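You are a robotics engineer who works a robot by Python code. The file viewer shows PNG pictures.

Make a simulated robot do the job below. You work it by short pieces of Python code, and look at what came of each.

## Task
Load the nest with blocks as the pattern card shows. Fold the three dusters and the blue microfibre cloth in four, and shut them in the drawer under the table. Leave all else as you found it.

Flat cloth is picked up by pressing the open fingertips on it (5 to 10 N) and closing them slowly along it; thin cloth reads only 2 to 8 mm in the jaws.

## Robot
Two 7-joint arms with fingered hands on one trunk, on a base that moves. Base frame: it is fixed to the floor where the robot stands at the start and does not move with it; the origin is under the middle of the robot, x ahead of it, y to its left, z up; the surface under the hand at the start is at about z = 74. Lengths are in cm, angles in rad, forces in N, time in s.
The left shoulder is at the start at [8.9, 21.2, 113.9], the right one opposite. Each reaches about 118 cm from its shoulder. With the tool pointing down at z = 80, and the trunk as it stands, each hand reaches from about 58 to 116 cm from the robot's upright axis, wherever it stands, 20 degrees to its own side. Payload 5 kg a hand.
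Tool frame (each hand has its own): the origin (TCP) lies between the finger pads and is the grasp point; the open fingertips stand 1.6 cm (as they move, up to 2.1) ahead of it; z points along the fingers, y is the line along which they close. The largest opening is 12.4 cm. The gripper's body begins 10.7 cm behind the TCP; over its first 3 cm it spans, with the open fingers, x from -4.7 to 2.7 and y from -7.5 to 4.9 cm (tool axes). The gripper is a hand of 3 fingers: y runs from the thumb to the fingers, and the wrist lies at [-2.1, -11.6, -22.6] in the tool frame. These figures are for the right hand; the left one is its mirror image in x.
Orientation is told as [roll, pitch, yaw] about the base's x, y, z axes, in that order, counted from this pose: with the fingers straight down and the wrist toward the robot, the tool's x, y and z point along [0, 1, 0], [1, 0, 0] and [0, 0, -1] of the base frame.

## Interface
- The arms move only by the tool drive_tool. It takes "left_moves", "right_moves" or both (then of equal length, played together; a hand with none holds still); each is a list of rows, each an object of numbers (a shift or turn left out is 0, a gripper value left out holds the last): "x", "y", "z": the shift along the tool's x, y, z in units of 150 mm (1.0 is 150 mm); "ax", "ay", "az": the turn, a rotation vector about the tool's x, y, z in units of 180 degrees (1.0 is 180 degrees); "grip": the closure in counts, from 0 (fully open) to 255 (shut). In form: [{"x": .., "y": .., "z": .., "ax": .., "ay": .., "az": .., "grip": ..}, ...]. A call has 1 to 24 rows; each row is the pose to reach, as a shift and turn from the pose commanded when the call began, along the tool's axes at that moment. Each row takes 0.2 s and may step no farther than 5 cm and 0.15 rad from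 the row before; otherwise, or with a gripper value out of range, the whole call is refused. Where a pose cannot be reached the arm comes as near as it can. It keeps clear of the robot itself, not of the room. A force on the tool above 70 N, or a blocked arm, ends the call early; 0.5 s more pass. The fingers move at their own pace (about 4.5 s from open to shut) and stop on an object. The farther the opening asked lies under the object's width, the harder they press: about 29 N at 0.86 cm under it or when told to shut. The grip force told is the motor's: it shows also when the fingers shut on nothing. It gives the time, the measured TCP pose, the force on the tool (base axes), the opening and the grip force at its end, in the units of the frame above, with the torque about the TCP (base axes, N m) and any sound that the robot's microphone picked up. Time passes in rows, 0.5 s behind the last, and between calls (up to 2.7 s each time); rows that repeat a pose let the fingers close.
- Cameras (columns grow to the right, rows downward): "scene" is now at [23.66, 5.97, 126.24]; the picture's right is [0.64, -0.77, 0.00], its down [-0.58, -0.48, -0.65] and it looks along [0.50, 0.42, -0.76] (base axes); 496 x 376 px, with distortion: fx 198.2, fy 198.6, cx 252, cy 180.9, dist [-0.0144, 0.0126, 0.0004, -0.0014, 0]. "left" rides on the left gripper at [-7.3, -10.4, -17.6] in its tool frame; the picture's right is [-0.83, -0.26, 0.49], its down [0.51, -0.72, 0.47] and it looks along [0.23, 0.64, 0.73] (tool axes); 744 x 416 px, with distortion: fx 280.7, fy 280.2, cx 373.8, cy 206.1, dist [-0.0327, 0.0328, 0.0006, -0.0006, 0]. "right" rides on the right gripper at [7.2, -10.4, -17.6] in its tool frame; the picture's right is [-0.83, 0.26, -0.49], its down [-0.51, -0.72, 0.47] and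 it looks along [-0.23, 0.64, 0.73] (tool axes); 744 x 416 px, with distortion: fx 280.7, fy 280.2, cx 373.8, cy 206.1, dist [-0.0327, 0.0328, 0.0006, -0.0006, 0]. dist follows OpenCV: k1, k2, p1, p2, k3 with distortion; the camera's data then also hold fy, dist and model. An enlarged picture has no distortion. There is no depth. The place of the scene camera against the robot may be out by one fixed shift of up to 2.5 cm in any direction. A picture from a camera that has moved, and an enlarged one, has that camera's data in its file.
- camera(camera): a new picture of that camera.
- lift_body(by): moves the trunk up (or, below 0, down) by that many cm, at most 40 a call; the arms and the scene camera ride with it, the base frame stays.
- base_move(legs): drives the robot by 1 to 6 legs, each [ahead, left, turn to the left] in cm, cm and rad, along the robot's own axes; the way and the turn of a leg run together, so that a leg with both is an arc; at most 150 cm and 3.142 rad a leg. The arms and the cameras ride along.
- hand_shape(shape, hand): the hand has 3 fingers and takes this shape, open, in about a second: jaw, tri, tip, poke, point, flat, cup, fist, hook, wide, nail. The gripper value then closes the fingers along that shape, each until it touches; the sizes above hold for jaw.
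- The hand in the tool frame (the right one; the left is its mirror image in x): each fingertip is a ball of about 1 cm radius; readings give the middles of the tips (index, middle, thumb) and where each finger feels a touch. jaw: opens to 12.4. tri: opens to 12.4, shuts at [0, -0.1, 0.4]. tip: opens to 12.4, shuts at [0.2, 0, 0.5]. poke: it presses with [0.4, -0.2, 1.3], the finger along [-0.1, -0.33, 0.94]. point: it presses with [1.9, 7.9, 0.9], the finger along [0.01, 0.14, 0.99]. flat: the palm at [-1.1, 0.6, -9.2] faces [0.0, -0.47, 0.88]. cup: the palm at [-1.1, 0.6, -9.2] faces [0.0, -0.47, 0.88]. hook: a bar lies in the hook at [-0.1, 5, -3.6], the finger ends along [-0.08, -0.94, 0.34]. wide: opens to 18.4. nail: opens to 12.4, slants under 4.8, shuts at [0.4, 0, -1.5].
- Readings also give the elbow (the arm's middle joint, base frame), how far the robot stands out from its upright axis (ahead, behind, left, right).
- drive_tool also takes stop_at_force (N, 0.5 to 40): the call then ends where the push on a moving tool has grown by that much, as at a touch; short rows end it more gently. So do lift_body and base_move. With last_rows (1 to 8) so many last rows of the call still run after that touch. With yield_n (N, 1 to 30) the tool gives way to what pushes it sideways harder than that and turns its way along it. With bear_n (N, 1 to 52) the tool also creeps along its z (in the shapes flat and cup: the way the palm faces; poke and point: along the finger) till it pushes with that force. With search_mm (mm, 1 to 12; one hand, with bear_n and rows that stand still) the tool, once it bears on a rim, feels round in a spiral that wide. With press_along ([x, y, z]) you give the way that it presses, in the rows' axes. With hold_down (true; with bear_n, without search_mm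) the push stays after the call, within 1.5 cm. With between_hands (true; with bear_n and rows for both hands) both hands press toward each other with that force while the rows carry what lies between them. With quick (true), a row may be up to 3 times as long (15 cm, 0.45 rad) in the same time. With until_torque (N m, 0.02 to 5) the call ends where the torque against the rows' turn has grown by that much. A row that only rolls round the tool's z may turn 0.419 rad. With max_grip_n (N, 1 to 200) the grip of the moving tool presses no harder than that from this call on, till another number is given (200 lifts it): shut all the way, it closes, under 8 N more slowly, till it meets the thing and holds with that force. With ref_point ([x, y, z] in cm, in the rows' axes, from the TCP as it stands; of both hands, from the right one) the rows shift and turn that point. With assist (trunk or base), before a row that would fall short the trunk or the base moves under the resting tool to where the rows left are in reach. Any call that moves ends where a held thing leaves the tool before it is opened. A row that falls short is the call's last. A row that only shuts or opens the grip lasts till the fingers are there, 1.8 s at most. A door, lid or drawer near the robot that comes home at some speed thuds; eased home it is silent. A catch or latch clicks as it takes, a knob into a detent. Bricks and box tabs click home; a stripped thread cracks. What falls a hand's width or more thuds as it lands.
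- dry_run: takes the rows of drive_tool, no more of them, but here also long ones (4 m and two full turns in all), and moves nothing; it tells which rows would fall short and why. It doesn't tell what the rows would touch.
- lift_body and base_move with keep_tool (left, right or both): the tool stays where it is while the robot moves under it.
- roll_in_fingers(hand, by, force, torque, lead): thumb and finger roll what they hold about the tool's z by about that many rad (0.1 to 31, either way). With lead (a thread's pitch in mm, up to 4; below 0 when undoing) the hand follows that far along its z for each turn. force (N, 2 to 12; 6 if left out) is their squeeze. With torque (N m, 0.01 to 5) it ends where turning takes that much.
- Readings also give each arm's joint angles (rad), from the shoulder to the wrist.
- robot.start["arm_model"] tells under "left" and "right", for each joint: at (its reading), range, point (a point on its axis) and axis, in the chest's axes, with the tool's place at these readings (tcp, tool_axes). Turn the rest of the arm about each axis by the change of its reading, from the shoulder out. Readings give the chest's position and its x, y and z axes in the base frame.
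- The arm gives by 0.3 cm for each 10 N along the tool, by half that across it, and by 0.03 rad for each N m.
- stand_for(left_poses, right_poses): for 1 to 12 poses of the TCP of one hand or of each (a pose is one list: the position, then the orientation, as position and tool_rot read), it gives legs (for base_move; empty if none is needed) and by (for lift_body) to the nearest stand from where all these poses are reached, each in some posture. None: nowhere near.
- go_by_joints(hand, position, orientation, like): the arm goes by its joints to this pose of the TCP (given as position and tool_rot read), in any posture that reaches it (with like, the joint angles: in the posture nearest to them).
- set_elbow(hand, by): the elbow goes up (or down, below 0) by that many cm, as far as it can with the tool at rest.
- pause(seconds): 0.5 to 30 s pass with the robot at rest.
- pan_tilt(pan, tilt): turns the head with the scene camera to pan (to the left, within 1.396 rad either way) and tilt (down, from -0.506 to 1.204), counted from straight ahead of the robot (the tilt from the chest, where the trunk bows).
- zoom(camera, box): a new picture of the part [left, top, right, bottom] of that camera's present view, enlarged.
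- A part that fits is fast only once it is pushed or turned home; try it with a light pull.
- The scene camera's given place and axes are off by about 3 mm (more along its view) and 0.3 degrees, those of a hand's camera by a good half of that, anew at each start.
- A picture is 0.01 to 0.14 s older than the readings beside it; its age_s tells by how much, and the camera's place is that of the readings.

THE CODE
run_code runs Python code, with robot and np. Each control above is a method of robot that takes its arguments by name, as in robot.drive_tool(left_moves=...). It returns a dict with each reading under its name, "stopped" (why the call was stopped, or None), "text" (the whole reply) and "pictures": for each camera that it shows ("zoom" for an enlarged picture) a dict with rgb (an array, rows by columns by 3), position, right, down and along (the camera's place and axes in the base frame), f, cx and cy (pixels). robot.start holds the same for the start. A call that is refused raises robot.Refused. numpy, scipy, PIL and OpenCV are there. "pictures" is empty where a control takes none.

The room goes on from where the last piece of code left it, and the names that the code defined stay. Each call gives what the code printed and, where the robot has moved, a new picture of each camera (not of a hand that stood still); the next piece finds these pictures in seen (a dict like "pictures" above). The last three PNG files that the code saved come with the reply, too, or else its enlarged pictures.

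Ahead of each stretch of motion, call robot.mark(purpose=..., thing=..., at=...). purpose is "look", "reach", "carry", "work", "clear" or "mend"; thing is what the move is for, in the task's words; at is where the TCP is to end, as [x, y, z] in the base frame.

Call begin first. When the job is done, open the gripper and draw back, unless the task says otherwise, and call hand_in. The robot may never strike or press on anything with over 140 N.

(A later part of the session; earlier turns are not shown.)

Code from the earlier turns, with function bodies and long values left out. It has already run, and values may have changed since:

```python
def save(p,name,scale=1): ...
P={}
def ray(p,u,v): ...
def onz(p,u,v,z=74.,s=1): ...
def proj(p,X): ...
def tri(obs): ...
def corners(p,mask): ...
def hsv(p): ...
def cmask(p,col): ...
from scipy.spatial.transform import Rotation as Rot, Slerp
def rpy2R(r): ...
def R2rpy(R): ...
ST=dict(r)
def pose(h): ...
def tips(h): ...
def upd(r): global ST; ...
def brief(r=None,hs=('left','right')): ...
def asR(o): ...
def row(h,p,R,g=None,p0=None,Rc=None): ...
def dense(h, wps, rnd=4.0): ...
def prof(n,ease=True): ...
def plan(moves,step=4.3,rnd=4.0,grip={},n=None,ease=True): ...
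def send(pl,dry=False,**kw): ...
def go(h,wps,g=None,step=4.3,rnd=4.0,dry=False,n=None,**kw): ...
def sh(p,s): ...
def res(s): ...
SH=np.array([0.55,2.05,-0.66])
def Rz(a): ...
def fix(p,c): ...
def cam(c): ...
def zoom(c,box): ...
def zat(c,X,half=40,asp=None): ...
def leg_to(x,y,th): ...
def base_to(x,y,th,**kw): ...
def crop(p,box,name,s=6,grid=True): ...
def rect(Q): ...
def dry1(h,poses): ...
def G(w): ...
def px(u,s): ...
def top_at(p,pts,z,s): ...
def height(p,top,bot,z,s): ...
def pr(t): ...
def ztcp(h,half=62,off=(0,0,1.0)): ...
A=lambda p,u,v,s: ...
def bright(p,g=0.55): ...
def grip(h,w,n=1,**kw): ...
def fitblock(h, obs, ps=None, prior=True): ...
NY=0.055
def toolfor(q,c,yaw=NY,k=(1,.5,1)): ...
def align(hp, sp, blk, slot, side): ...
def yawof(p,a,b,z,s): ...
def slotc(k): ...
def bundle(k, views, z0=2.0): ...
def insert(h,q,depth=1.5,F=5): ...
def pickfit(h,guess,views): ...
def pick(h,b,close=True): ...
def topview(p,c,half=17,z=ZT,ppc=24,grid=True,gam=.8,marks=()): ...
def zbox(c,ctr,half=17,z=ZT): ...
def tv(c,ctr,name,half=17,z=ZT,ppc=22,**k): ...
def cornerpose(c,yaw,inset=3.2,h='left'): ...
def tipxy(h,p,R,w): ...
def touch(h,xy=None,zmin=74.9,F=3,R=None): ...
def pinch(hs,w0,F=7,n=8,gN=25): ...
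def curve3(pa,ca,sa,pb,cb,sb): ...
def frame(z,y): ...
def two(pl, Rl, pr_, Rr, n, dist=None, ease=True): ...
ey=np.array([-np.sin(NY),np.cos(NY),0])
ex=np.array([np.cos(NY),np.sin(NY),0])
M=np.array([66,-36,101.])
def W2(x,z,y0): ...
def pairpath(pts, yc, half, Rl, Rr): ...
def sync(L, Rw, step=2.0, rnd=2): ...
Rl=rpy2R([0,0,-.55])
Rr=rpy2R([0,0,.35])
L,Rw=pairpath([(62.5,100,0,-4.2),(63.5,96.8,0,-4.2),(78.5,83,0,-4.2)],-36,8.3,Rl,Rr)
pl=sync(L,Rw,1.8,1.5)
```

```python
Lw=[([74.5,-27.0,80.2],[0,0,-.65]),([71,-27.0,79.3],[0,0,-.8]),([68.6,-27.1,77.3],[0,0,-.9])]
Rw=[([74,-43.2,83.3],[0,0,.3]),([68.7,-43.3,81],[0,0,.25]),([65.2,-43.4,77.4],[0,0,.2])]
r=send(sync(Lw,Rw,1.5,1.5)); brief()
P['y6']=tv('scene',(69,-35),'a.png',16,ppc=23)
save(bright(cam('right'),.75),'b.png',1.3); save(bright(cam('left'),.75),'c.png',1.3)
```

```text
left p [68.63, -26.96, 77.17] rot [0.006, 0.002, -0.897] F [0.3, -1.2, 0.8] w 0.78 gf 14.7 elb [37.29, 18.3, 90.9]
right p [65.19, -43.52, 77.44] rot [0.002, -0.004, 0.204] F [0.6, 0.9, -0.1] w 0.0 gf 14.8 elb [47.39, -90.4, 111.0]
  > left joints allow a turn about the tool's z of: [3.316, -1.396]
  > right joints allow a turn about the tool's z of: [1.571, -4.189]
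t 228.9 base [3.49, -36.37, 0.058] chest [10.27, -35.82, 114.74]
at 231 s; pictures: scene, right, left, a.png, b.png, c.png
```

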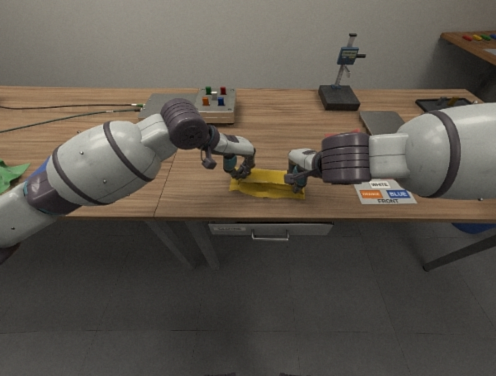

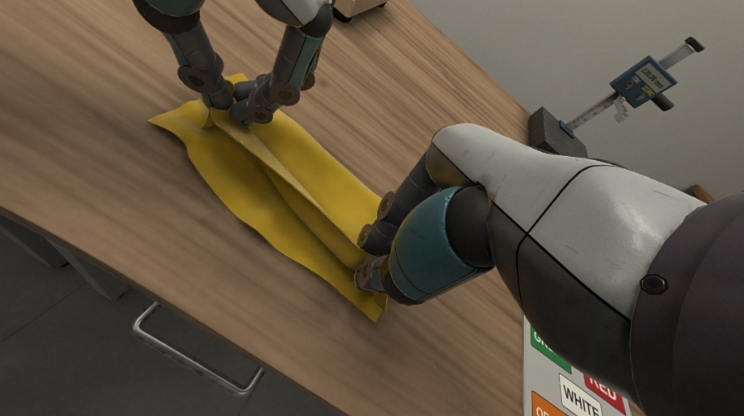

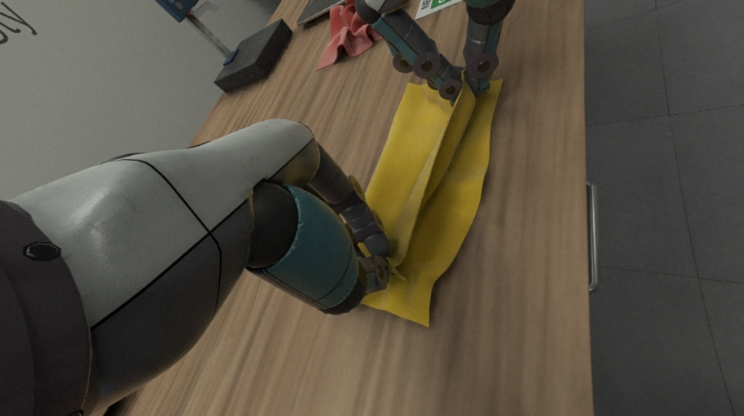

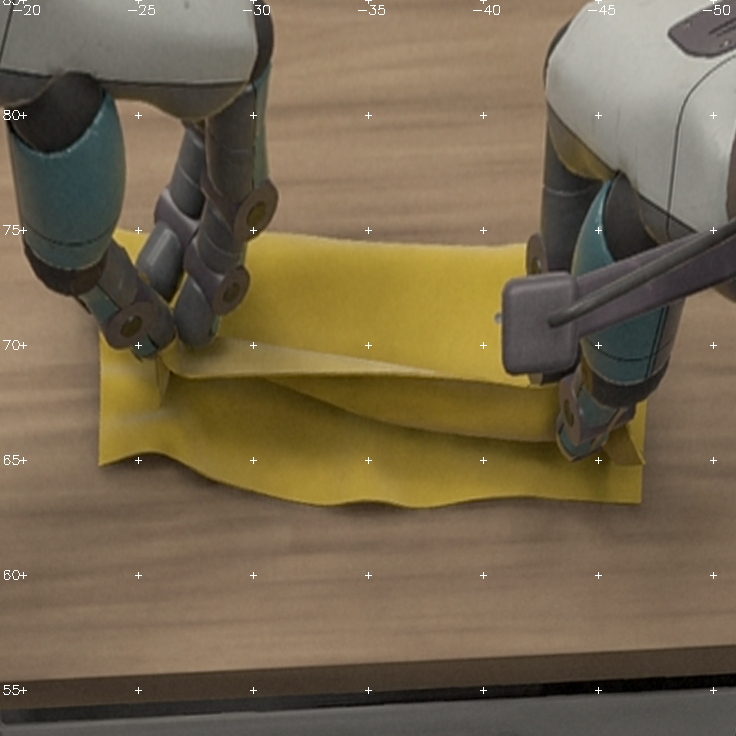

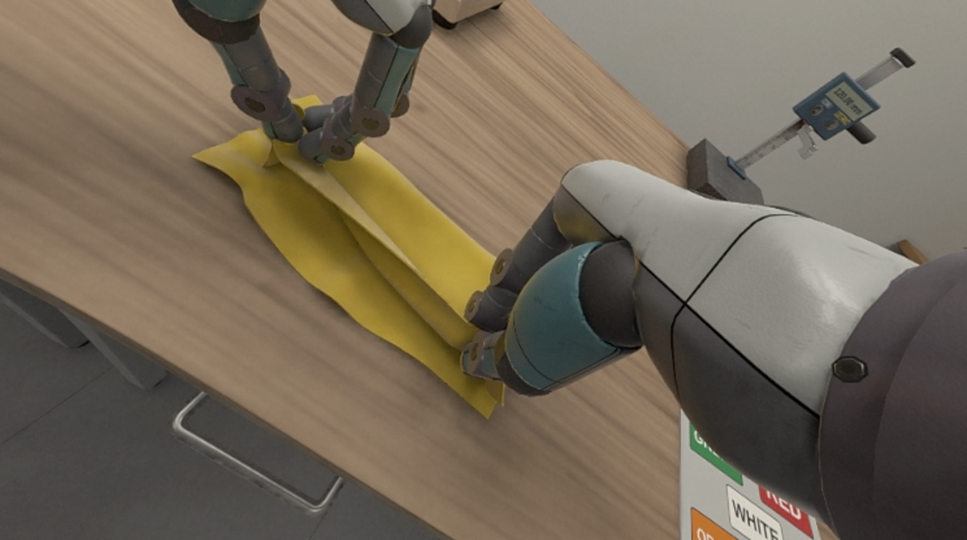

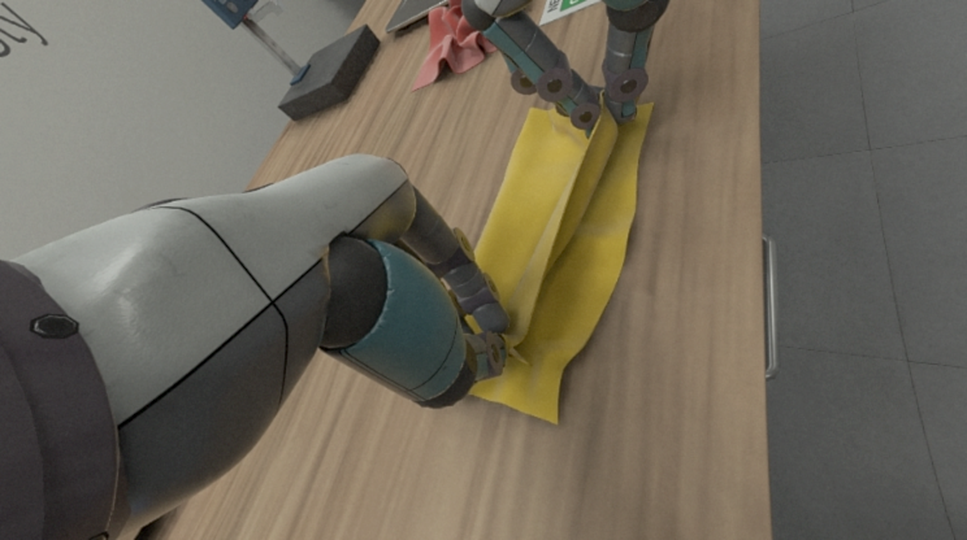

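```python
pL,RL=pose('left'); pR,RR=pose('right')
r=send(sync([(pL+[.5,0,-1.0],[0,0,-.9])],[(pR+[.7,0,-.9],RR)],0.7)); brief()
def unpinch(h,w1,F=2.5,n=8,keep=1.0):
    # opens while the TCP shifts so that the fingers (keep=1) or the thumb (keep=-1) stay put
    rows=[dict()]*2
    for w in np.linspace(.6,w1,n): rows.append(dict(y=-keep*(w-.3)/2/15,grip=G(w)))
    rows+=[rows[-1]]
    return upd(robot.drive_tool(**{h+'_moves':rows},bear_n=F))
r=unpinch('left',4.6); brief(hs=['left'])
save(bright(zat('right',pose('left')[0]+[0,-3,-1],90),.75),'b.png',1.3)
P['y7']=tv('scene',(69,-35),'a.png',16,ppc=23)
```

```text
left p [69.13, -27.01, 76.19] rot [0.006, 0.002, -0.897] F [-0.1, -1.0, 1.2] w 0.78 gf 14.7 elb [37.21, 17.99, 90.6]
right p [66.02, -43.52, 76.6] rot [0.0, -0.002, 0.197] F [0.4, 0.6, 0.2] w 0.0 gf 14.8 elb [47.68, -90.0, 110.9]
  > left joints allow a turn about the tool's z of: [3.316, -1.396]
  > right joints allow a turn about the tool's z of: [1.571, -0.873]
t 234.2 base [3.49, -36.37, 0.058] chest [10.24, -35.82, 114.84]
left p [67.82, -25.3, 75.96] rot [0.006, 0.0, -0.897] F [0.8, -0.4, 2.8] w 4.6 gf 0.1 elb [35.51, 19.6, 90.89]
  > left joints allow a turn about the tool's z of: [3.316, -1.396]
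t 237.1 base [3.49, -36.37, 0.058] chest [10.24, -35.82, 114.83]
at 238 s; pictures: scene, right, left, b.png, a.png
```

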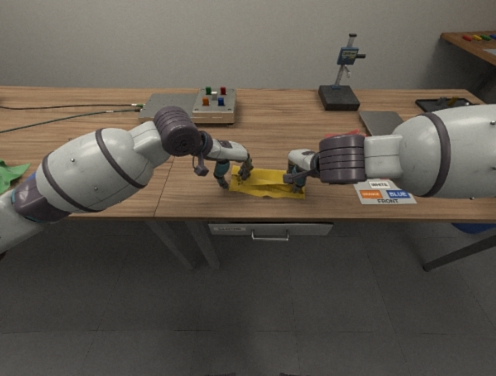

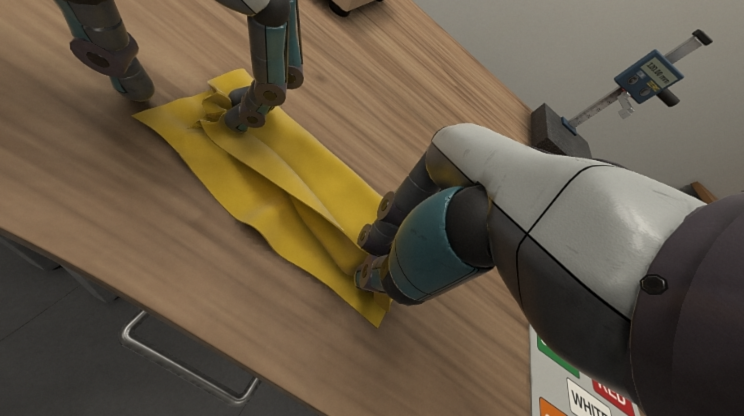

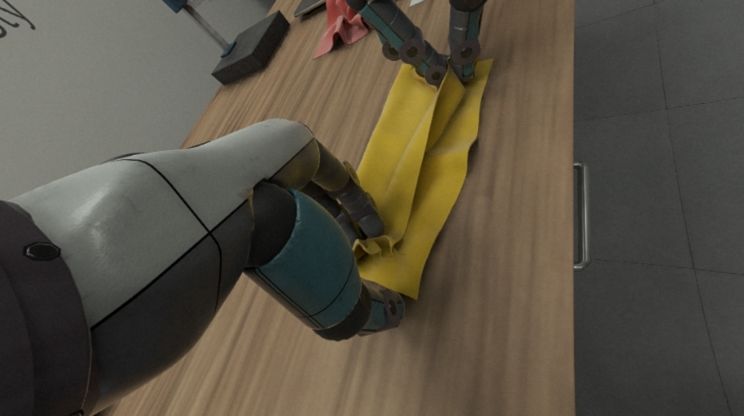

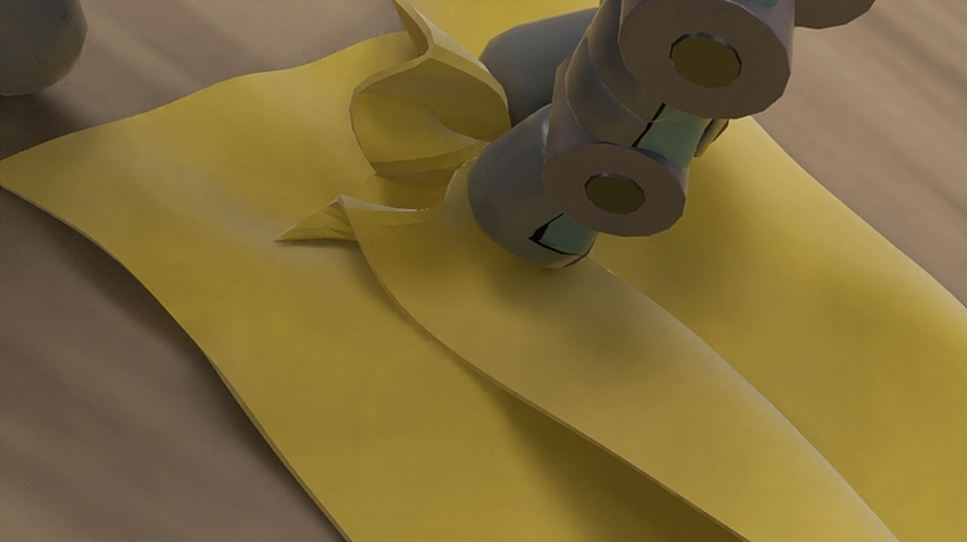

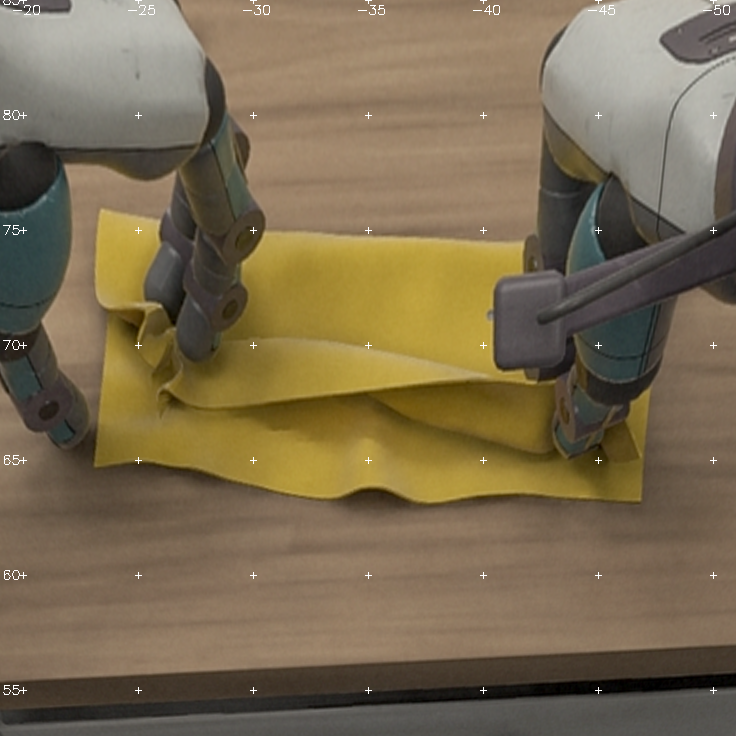

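```python
pR,RR=pose('right')
rows=[(pR+d*np.array([-1,-.15,0])+[0,0,dz],RR,G(w)) for d,dz,w in [(0.3,0,1.2),(1.0,0,2.2),(2,0,3),(3,0,3.3),(4,0.2,3.3),(4.5,1.5,3.3)]]
r=send({'right':rows}); 
robot.mark(purpose='clear',thing='yellow duster',at=[66,-56,84])
pL,RL=pose('left'); pR,RR=pose('right')
r=send(plan({'left':[(pL+[0,0,3],None),([67,-21,82],[0,0,-1.0])],'right':[(pR+[0,0,2],None),([66,-54,84],[0,0,.9])]},step=3,rnd=1.5)); brief()
P['y8']=tv('scene',(69,-35),'a.png',16,ppc=23)
save(bright(zat('left',[68,-28,75],110),.75),'b.png',1.3); save(bright(zat('right',[68,-36,75],150),.75),'c.png',1.3)
```

```text
left p [67.05, -21.0, 81.85] rot [-0.003, -0.004, -1.0] F [0.0, 0.0, 0.5] w 4.6 gf 0.1 elb [34.2, 22.71, 94.9]
right p [66.15, -54.0, 84.02] rot [0.004, 0.0, 0.899] F [0.1, 0.2, 0.1] w 3.16 gf 0.1 elb [35.2, -99.39, 116.2]
  > left joints allow a turn about the tool's z of: [3.142, -2.618]
  > right joints allow a turn about the tool's z of: [2.443, -3.316]
t 245.4 base [3.49, -36.37, 0.058] chest [10.26, -35.81, 114.96]
at 245 s; pictures: scene, right, left, a.png, b.png, c.png
```

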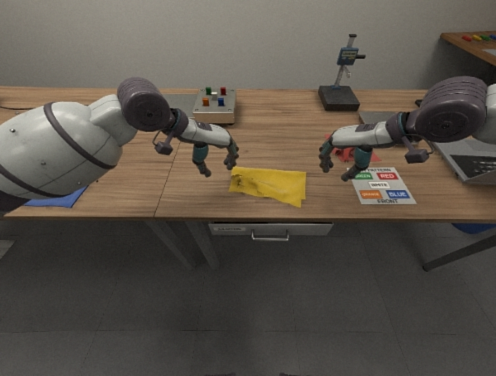

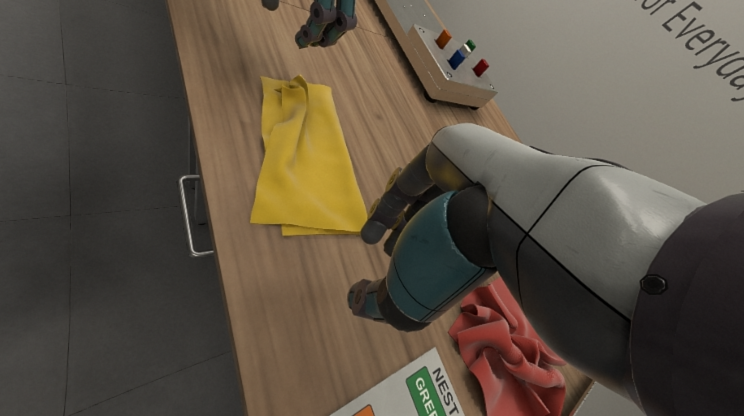

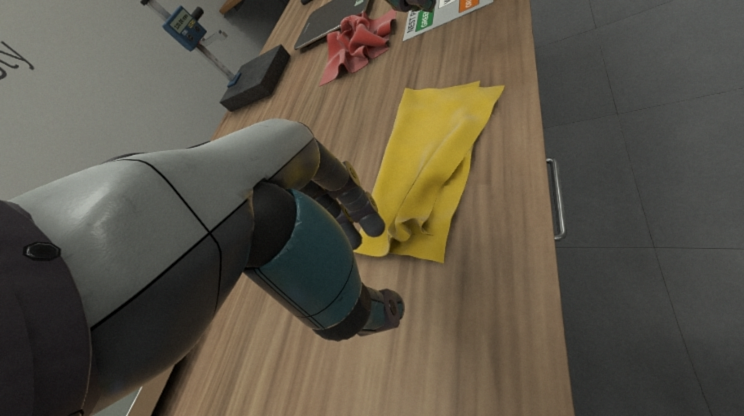

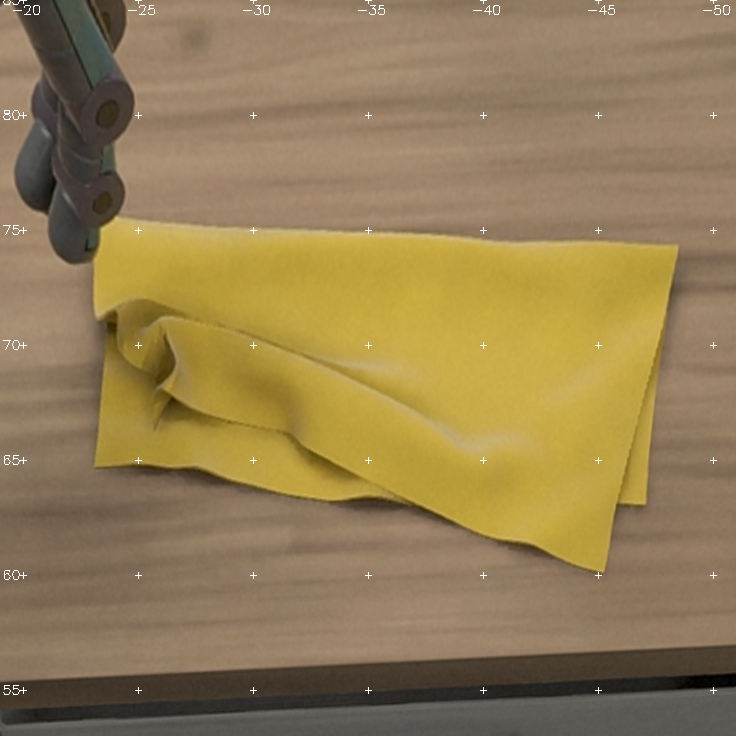

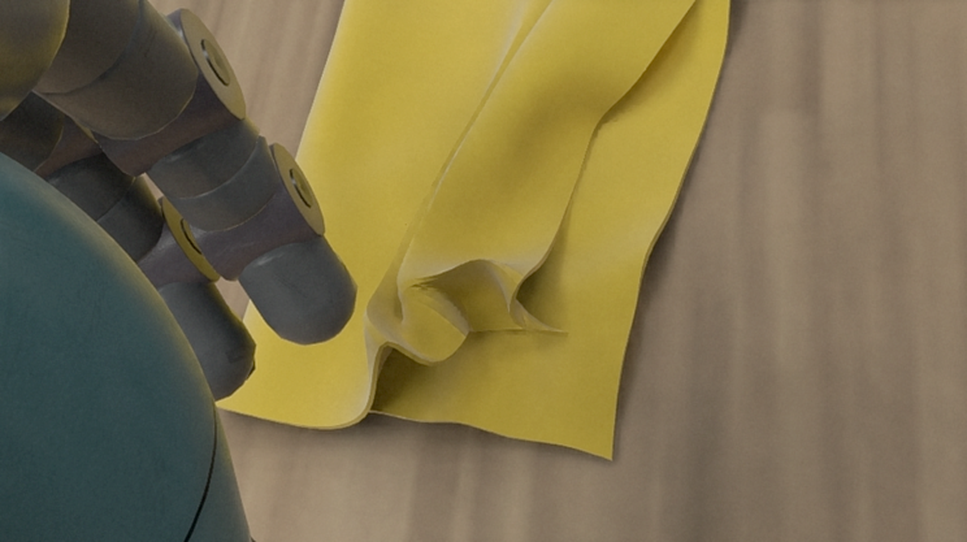

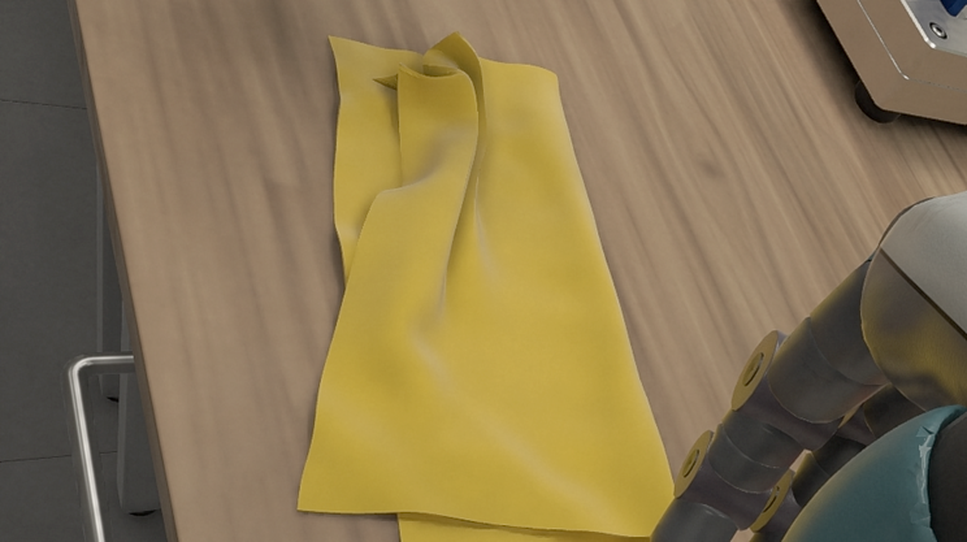

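```python
def slide(h,d,F=3,n=6,g=None,w0=None):
    p,R=pose(h); v=R.T@np.array(d,float)/15; rows=[dict()]*2
    for s in prof(n):
        o=dict(x=float(v[0]*s),y=float(v[1]*s),z=0.)
        if g is not None: o['grip']=G(w0+(g-w0)*s)
        rows.append(o)
    rows.append(rows[-1])
    return upd(robot.drive_tool(**{h+'_moves':rows},bear_n=F))
robot.mark(purpose='work',thing='yellow duster, even the layers',at=[70.5,-42.7,76.1])
r=go('right',[([67.7,-43,80],[0,0,1.2]),([67.7,-42,77.2],None)],step=3,rnd=1.5)
r=touch('right',F=2); brief(hs=['right'])
r=slide('right',[2.8,-.7,0],F=2.5); brief(hs=['right'])
P['y9']=tv('scene',(69,-35),'a.png',16,ppc=23)
P['y9l']=tv('left',(69,-35),'b.png',16,ppc=23)
```

```text
STOPPED: stopped in row 6 (right hand): the force on the tool changed by as much as was asked; the commanded pose now lies on the row's line, as far along as the tool got
right p [67.63, -41.97, 75.78] rot [0.0, 0.003, 1.203] F [0.5, -0.2, 0.9] w 3.2 gf 0.1 elb [47.22, -90.7, 113.9]
  > right joints allow a turn about the tool's z of: [2.618, -3.142]
  > stopped in row 6 (right hand): the force on the tool changed by as much as was asked; the commanded pose now lies on the row's line, as far along as the tool got
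t 248.8 base [3.49, -36.37, 0.058] chest [10.28, -35.81, 114.69]
right p [70.41, -42.67, 75.76] rot [0.0, 0.003, 1.203] F [-0.1, 0.3, 1.8] w 3.47 gf 0.0 elb [47.6, -90.3, 113.58]
  > right joints allow a turn about the tool's z of: [2.793, -2.967]
t 251.2 base [3.49, -36.37, 0.058] chest [10.26, -35.81, 114.69]
at 251 s; pictures: scene, right, a.png, b.png
```

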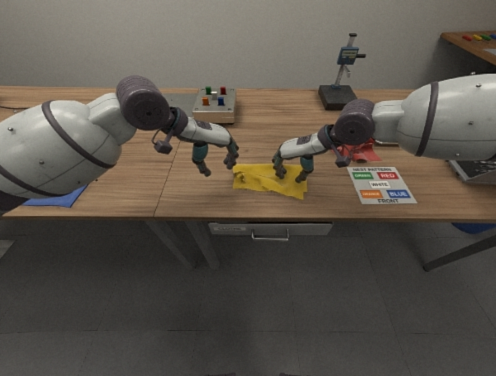

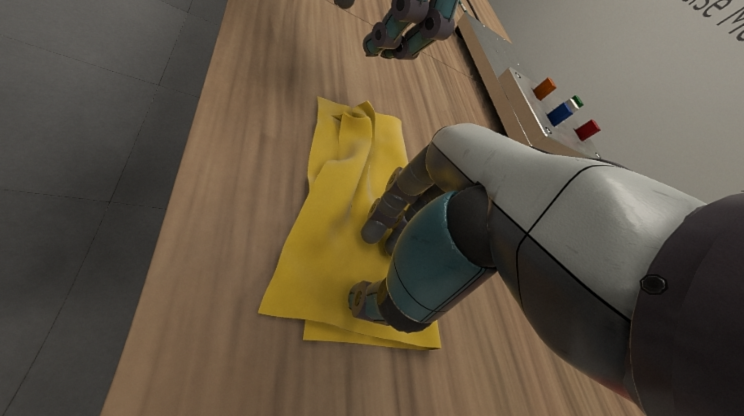

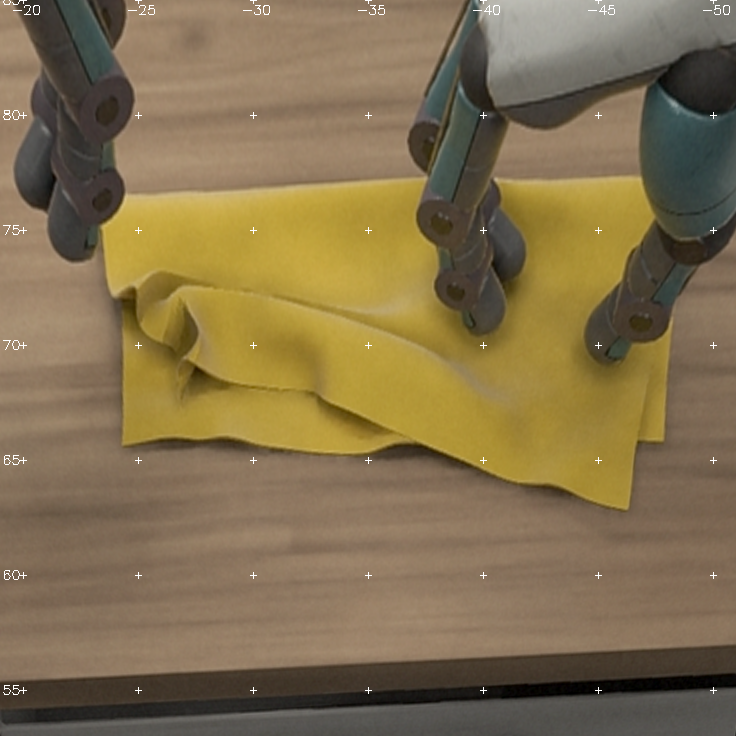

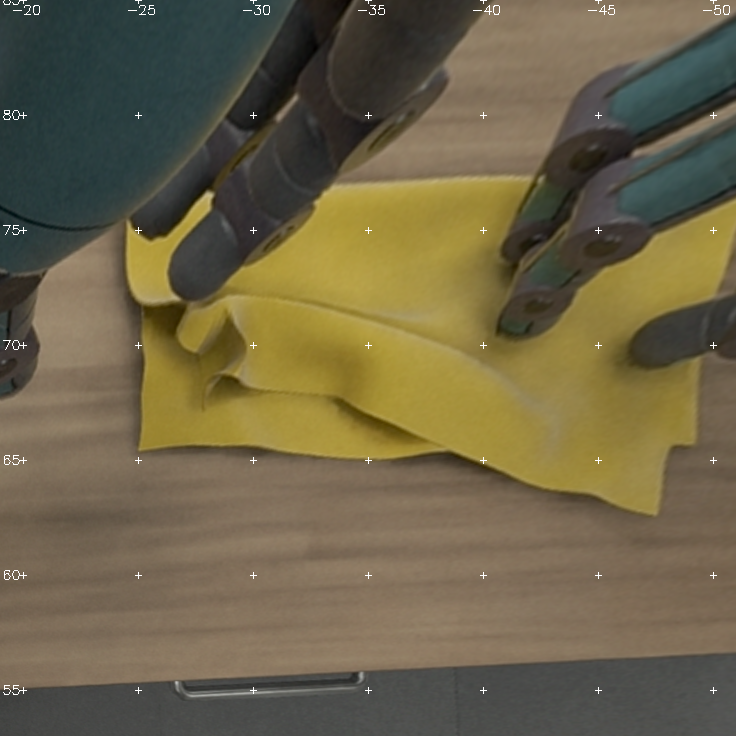

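```python
def thumbpose(t,yaw,w): return np.array([t[0]+(w/2+1.05)*np.cos(yaw),t[1]+(w/2+1.05)*np.sin(yaw)])
def spread(h,t0,t1,y0,y1,w0,w1,F=4,n=8):
    p,R=pose(h); rows=[dict()]*2
    for s in prof(n):
        t=np.array(t0)+(np.array(t1)-t0)*s; y=y0+(y1-y0)*s; w=w0+(w1-w0)*s
        q=thumbpose(t,y,w)-thumbpose(t0,y0,w0)
        rows.append(row(h,p+np.r_[q,0],Rz(y-y0)@R,G(w)))
    rows.append(rows[-1])
    return upd(robot.drive_tool(**{h+'_moves':rows},bear_n=F))
robot.mark(purpose='mend',thing='yellow duster, even the layers',at=[69,-46.5,75.8])
t=(66.3,-47.35); xy=thumbpose(t,.75,1.5); p,R=pose('right')
r=go('right',[(p+[0,0,1.5],None),(np.r_[xy,77.2],[0,0,.75])],g=G(1.5),step=1.6,rnd=.7,n=7); brief(hs=['right'])
r=touch('right',xy,F=2); print(tips('right'))
P['y10']=tv('scene',(69,-44),'a.png',8,ppc=36)
```

```text
right p [67.65, -46.12, 77.14] rot [0.002, 0.0, 0.754] F [0.4, -0.1, 0.0] w 1.44 gf 0.1 elb [43.2, -94.19, 112.59]
  > right joints allow a turn about the tool's z of: [2.269, -3.491]
t 253.1 base [3.49, -36.37, 0.058] chest [10.29, -35.81, 114.67]
[[ 68.208 -44.309  75.29 ]
 [ 69.875 -46.092  75.33 ]
 [ 66.254 -47.499  75.41 ]]
at 255 s; pictures: scene, right, a.png
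```

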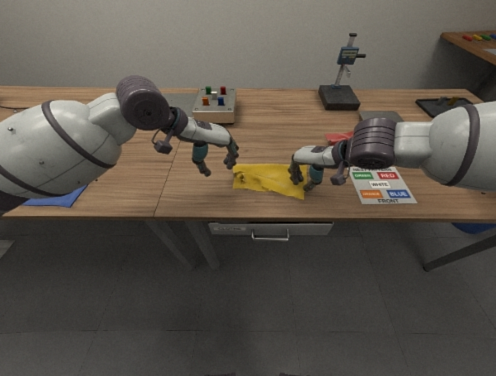

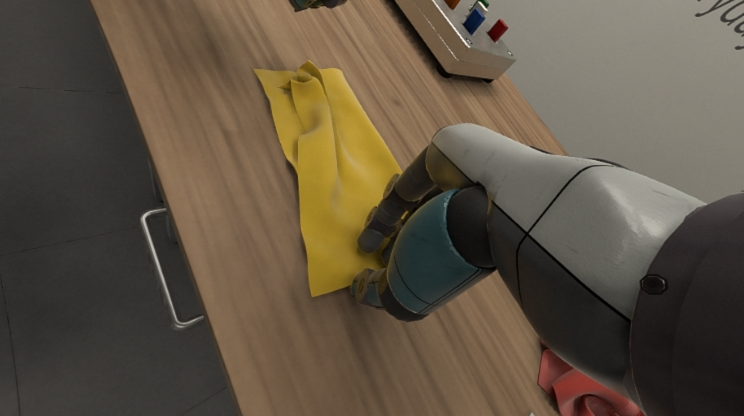

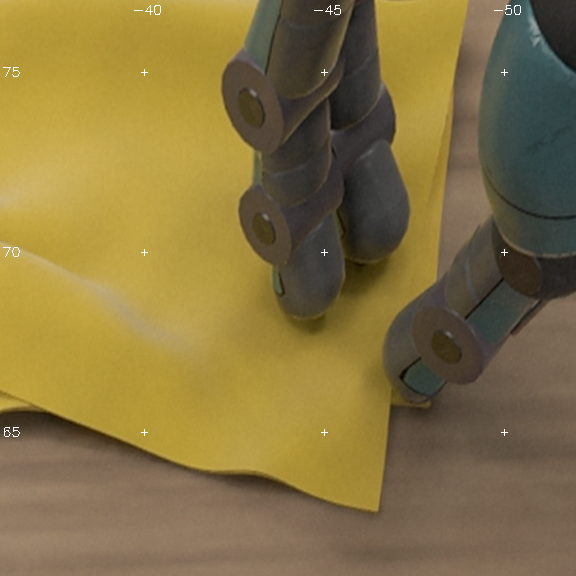

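```python
r=spread('right',t,t,.75,.36,1.5,4.1,F=4); brief(hs=['right']); print(tips('right'))
P['y11']=tv('scene',(70,-36),'a.png',16,ppc=23)
P['y11l']=tv('left',(70,-36),'b.png',16,ppc=23)
```

```text
right p [69.2, -46.29, 75.75] rot [-0.002, -0.005, 0.363] F [1.0, 0.8, 4.9] w 4.33 gf 0.1 elb [44.6, -92.81, 109.17]
  > right joints allow a turn about the tool's z of: [1.92, -3.84]
t 257.7 base [3.49, -36.37, 0.058] chest [10.24, -35.79, 114.67]
[[ 71.695 -44.434  75.363]
 [ 72.756 -46.716  75.229]
 [ 66.376 -47.299  75.455]]
at 258 s; pictures: scene, right, a.png, b.png
```

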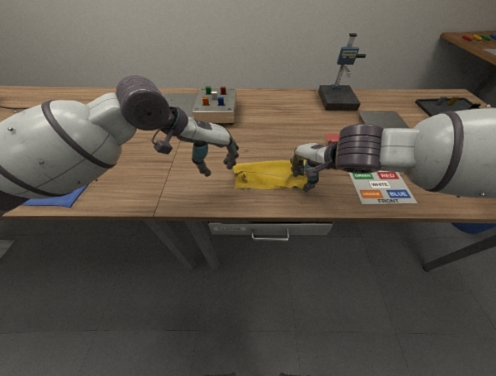

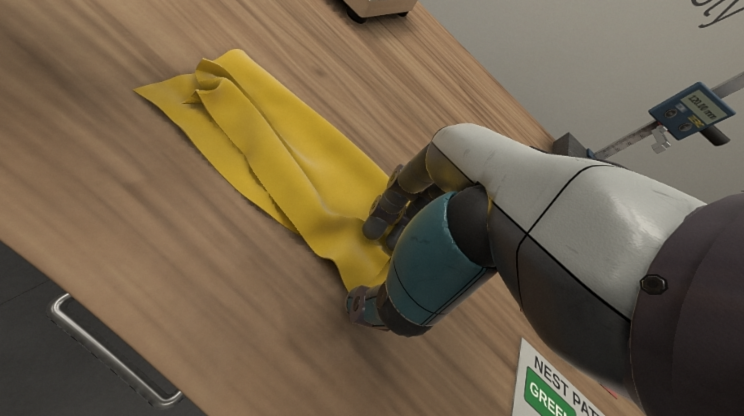

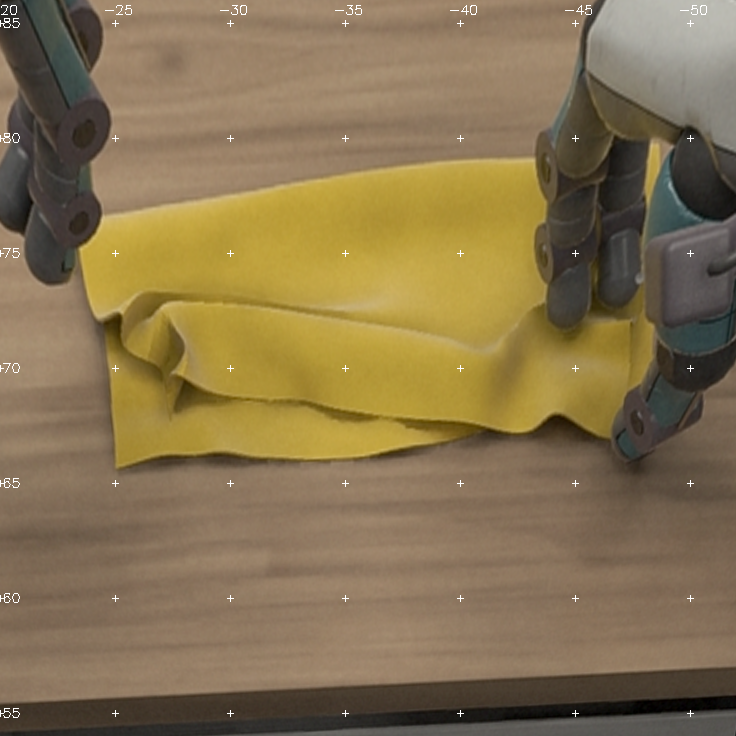

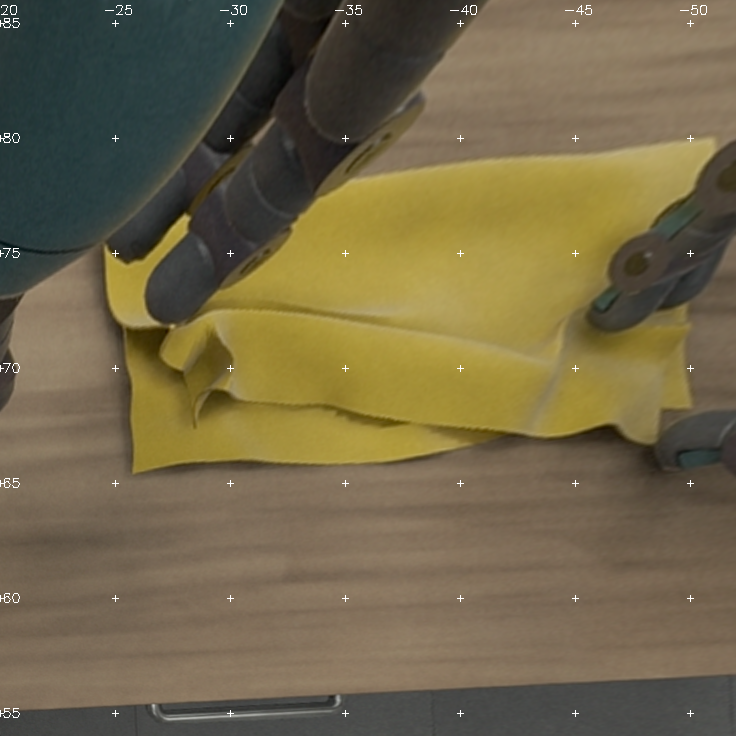

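```python
robot.mark(purpose='mend',thing='yellow duster, smooth the left corner',at=[71.8,-30.4,75.8])
pR,RR=pose('right'); yaw=-.3; t=np.array([69.5,-29.6]); xy=thumbpose(t,yaw,2.8)
r=send(plan({'right':[(pR+[0,0,3],None),([70,-55,84],[0,0,1.0])],'left':[(np.r_[xy,81],[0,0,yaw]),(np.r_[xy,78.3],None)]},step=2.6,rnd=1.5,grip={'left':G(2.8)}))
r=touch('left',xy,F=2.5); print(tips('left'))
t1=t-3.4*np.array([np.cos(yaw),np.sin(yaw)])
r=spread('left',t,t1,yaw,yaw,2.8,6.2,F=4); brief(hs=['left'])
P['y12']=tv('right',(71,-36),'a.png',16,ppc=23)
save(bright(ztcp('left',120),.75),'b.png',1.2)
```

```text
[[ 73.912 -31.834  75.347]
 [ 74.514 -29.498  75.322]
 [ 69.499 -29.547  75.515]]
left p [70.27, -29.76, 75.74] rot [0.0, 0.0, -0.298] F [0.3, -0.2, 4.0] w 4.95 gf 5.8 elb [39.31, 13.3, 86.89]
  > left joints allow a turn about the tool's z of: [3.84, -0.873]
t 265.5 base [3.49, -36.37, 0.058] chest [10.26, -35.81, 114.65]
at 266 s; pictures: scene, right, left, a.png, b.png
```

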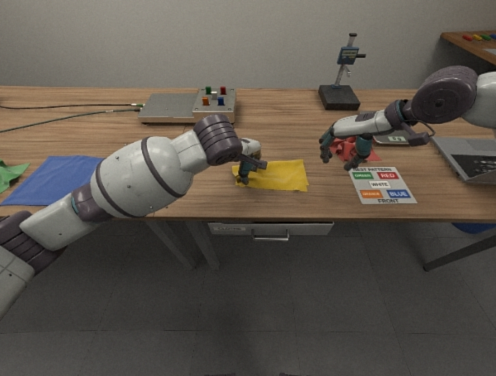

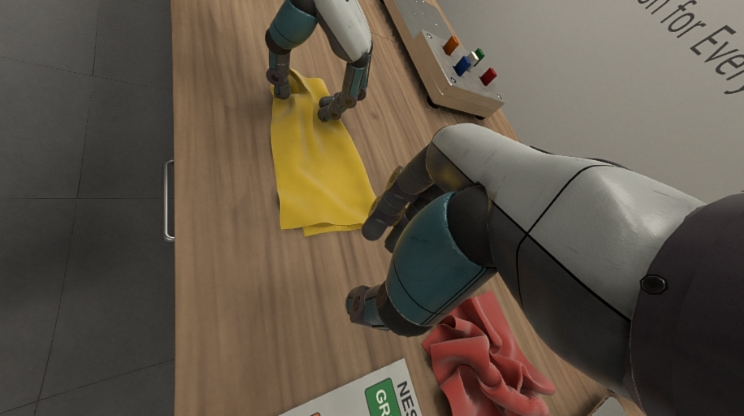

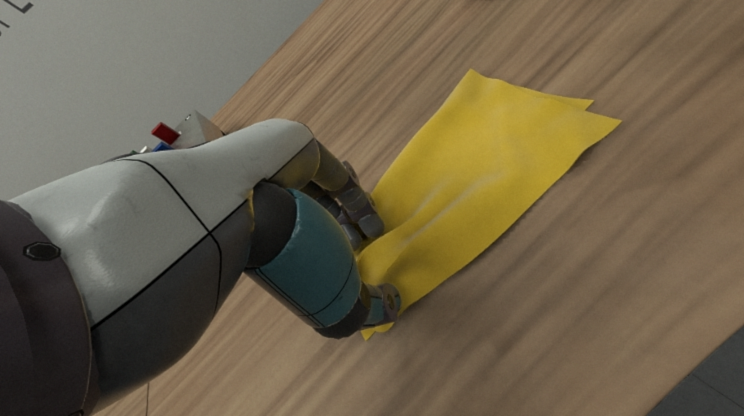

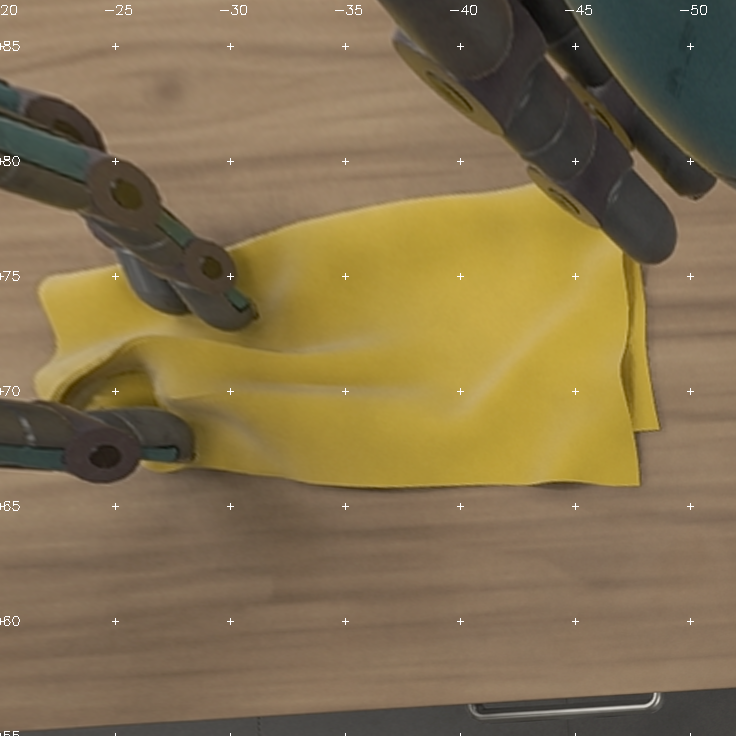

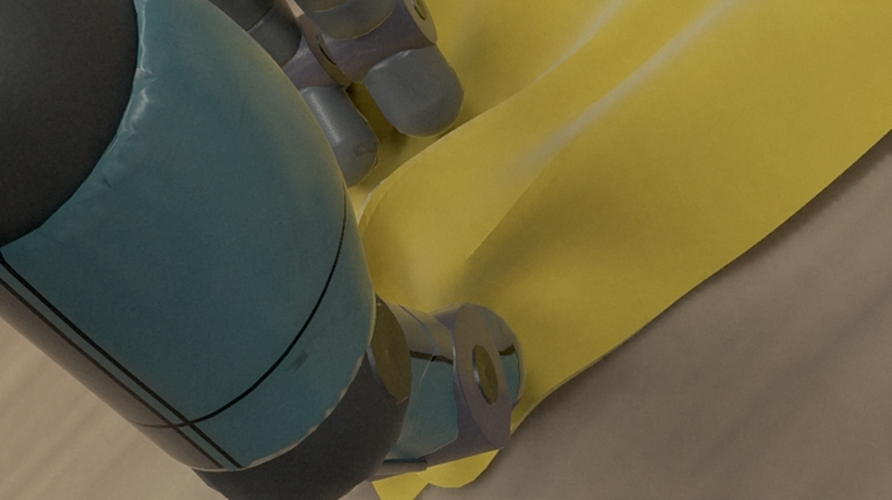

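```python
robot.mark(purpose='clear',thing='yellow duster',at=[70,-14,90])
pL,RL=pose('left')
r=go('left',[(pL+[0,0,4],None),([70,-14,90],[0,0,-.3])],step=3.4,rnd=2)
P['y13']=tv('scene',(71,-36),'a.png',16,ppc=23)
P['dr_s']=zoom('scene',[195,200,345,260]); save(bright(P['dr_s'],.7),'b.png',2)
def rel2now(p,base):
    b0=ST['robot x, y, heading']; q=Rz(base[2]).T@(np.array(p,float)-[base[0],base[1],0]); return Rz(b0[2])@q+[b0[0],b0[1],0],Rz(b0[2]-base[2])
HB=np.array([54.7,-37.8,62.4])
for base in [(-18,-24,.055),(-22,-30,.055),(-14,-18,.055)]:
  for pit in (-1.05,-.85):
    R=rpy2R([0,pit,NY]); ps=[]
    for X in (HB-5*R[:,2],HB,HB-12*ex,HB-25*ex):
        q,dR=rel2now(X,base); ps.append((q,dR@R))
    print(base,pit,dry1('right',ps)[:260])
print(rpy2R([0,-1.05,0])[:,2])
```

```text
(-18, -24, 0.055) -1.05 every row is in reach
(-18, -24, 0.055) -0.85 every row is in reach
(-22, -30, 0.055) -1.05 every row is in reach
(-22, -30, 0.055) -0.85 every row is in reach
(-14, -18, 0.055) -1.05 every row is in reach
(-14, -18, 0.055) -0.85 every row is in reach
[ 0.867  0.    -0.498]
at 268 s; pictures: scene, left, a.png, b.png
```

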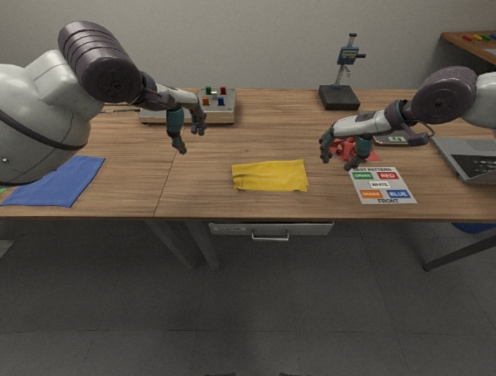

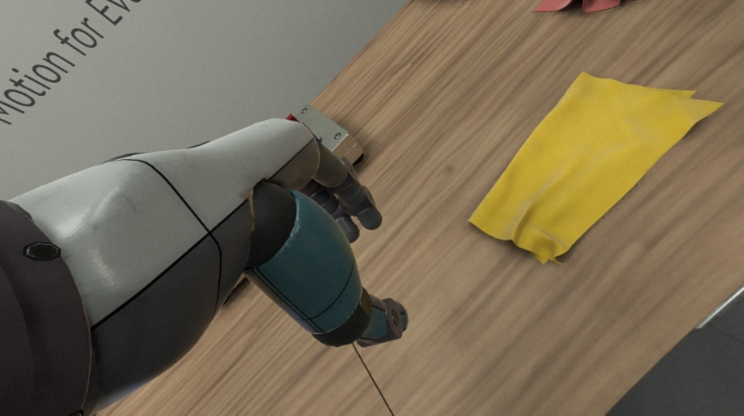

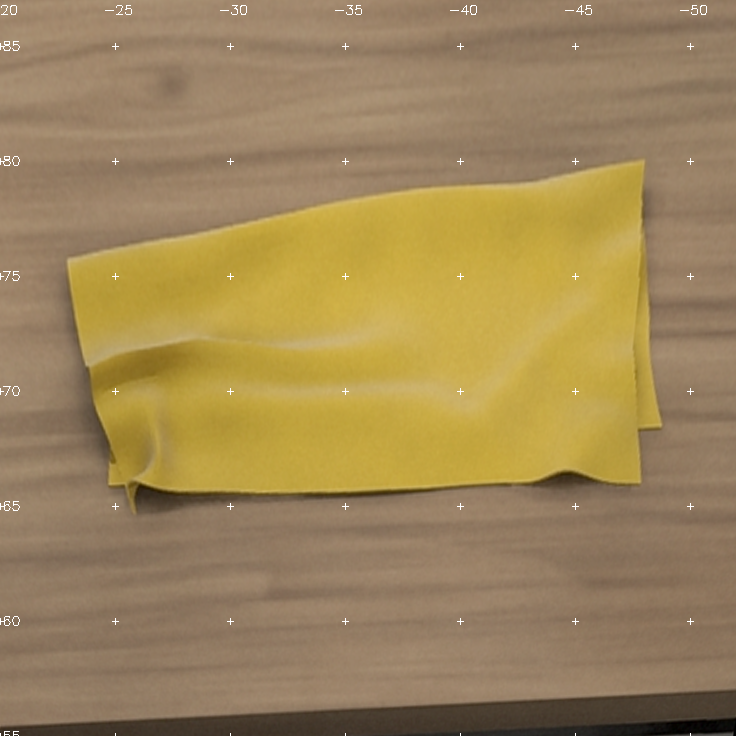

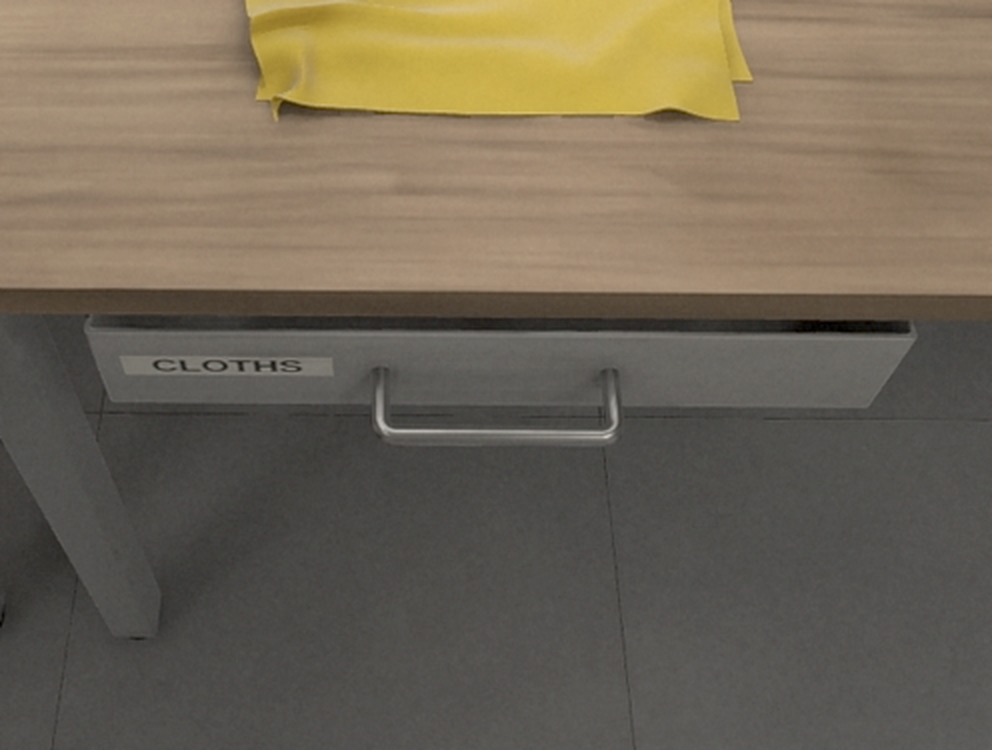

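```python
Z1=sh(P['zdr'],SH)
for n,a,b in [('TL',(88,612),(86,329)),('TR',(781,207),(917,335)),('BL',(102,716),(109,402)),('BR',(749,316),(867,407)),('rootL',(371,503),(381,372)),('rootR',(563,387),(610,374)),('cL',(424,552),(383,434)),('cR',(603,436),(613,437))]:
    print(n,tri([A(Z1,*a,2),A(P['dr_s'],*b,2)]))
print('cL 3',tri([A(P['dr_s'],383,434,2),A(P['d_r'],408,453,1.5),A(Z1,424,552,2)]),tri([A(P['dr_s'],613,437,2),A(P['d_r'],618,530,1.5),A(Z1,603,436,2)]))
print('edge top',onz(P['dr_s'],250,290/2,74.2)); 
for z in (70,71,72): print(z,onz(P['dr_s'],250,317/2,z))
# self-clearance: what the head sees of the base
for base in [(-14,-24,.055),(-10,-22,.055)]:
    R=rpy2R([0,-.95,NY]); ps=[]
    for X in (HB-5*R[:,2],HB,HB-12*ex,HB-25*ex):
        q,dR=rel2now(X,base); ps.append((q,dR@R))
    print(base,dry1('right',ps)[:260])
```

```text
TL (array([ 57.871, -16.484,  65.209]), [0.08682917773319587, 0.08682917773320965])
TR (array([ 60.021, -58.1  ,  64.645]), [0.11288233617325837, 0.11288233617327251])
BL (array([ 57.464, -16.405,  57.07 ]), [0.00462961521790429, 0.004629615217895286])
BR (array([ 59.761, -58.043,  56.194]), [0.19377914802479365, 0.19377914802479596])
rootL (array([ 58.277, -31.245,  60.96 ]), [0.010423423030301112, 0.010423423030295996])
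rootR (array([ 58.821, -43.205,  60.945]), [0.053674541260697664, 0.053674541260710175])
cL (array([ 54.659, -31.546,  61.581]), [0.024221785688810844, 0.024221785688814834])
cR (array([ 55.709, -43.258,  60.433]), [0.030523366299906166, 0.030523366299913684])
cL 3 (array([ 54.944, -31.658,  61.115]), [0.139004723348547, 0.16607492186627412, 0.1354705713302808]) (array([ 55.796, -43.245,  60.341]), [0.08202210184286662, 0.1306943043229563, 0.06721580061107883])
edge top [ 56.279 -36.497  74.2  ]
70 [ 57.149 -36.811  70.   ]
71 [ 56.635 -36.736  71.   ]
72 [ 56.122 -36.661  72.   ]
(-14, -24, 0.055) every row is in reach
(-10, -22, 0.055) every row is in reach
at 268 s; pictures: scene
```

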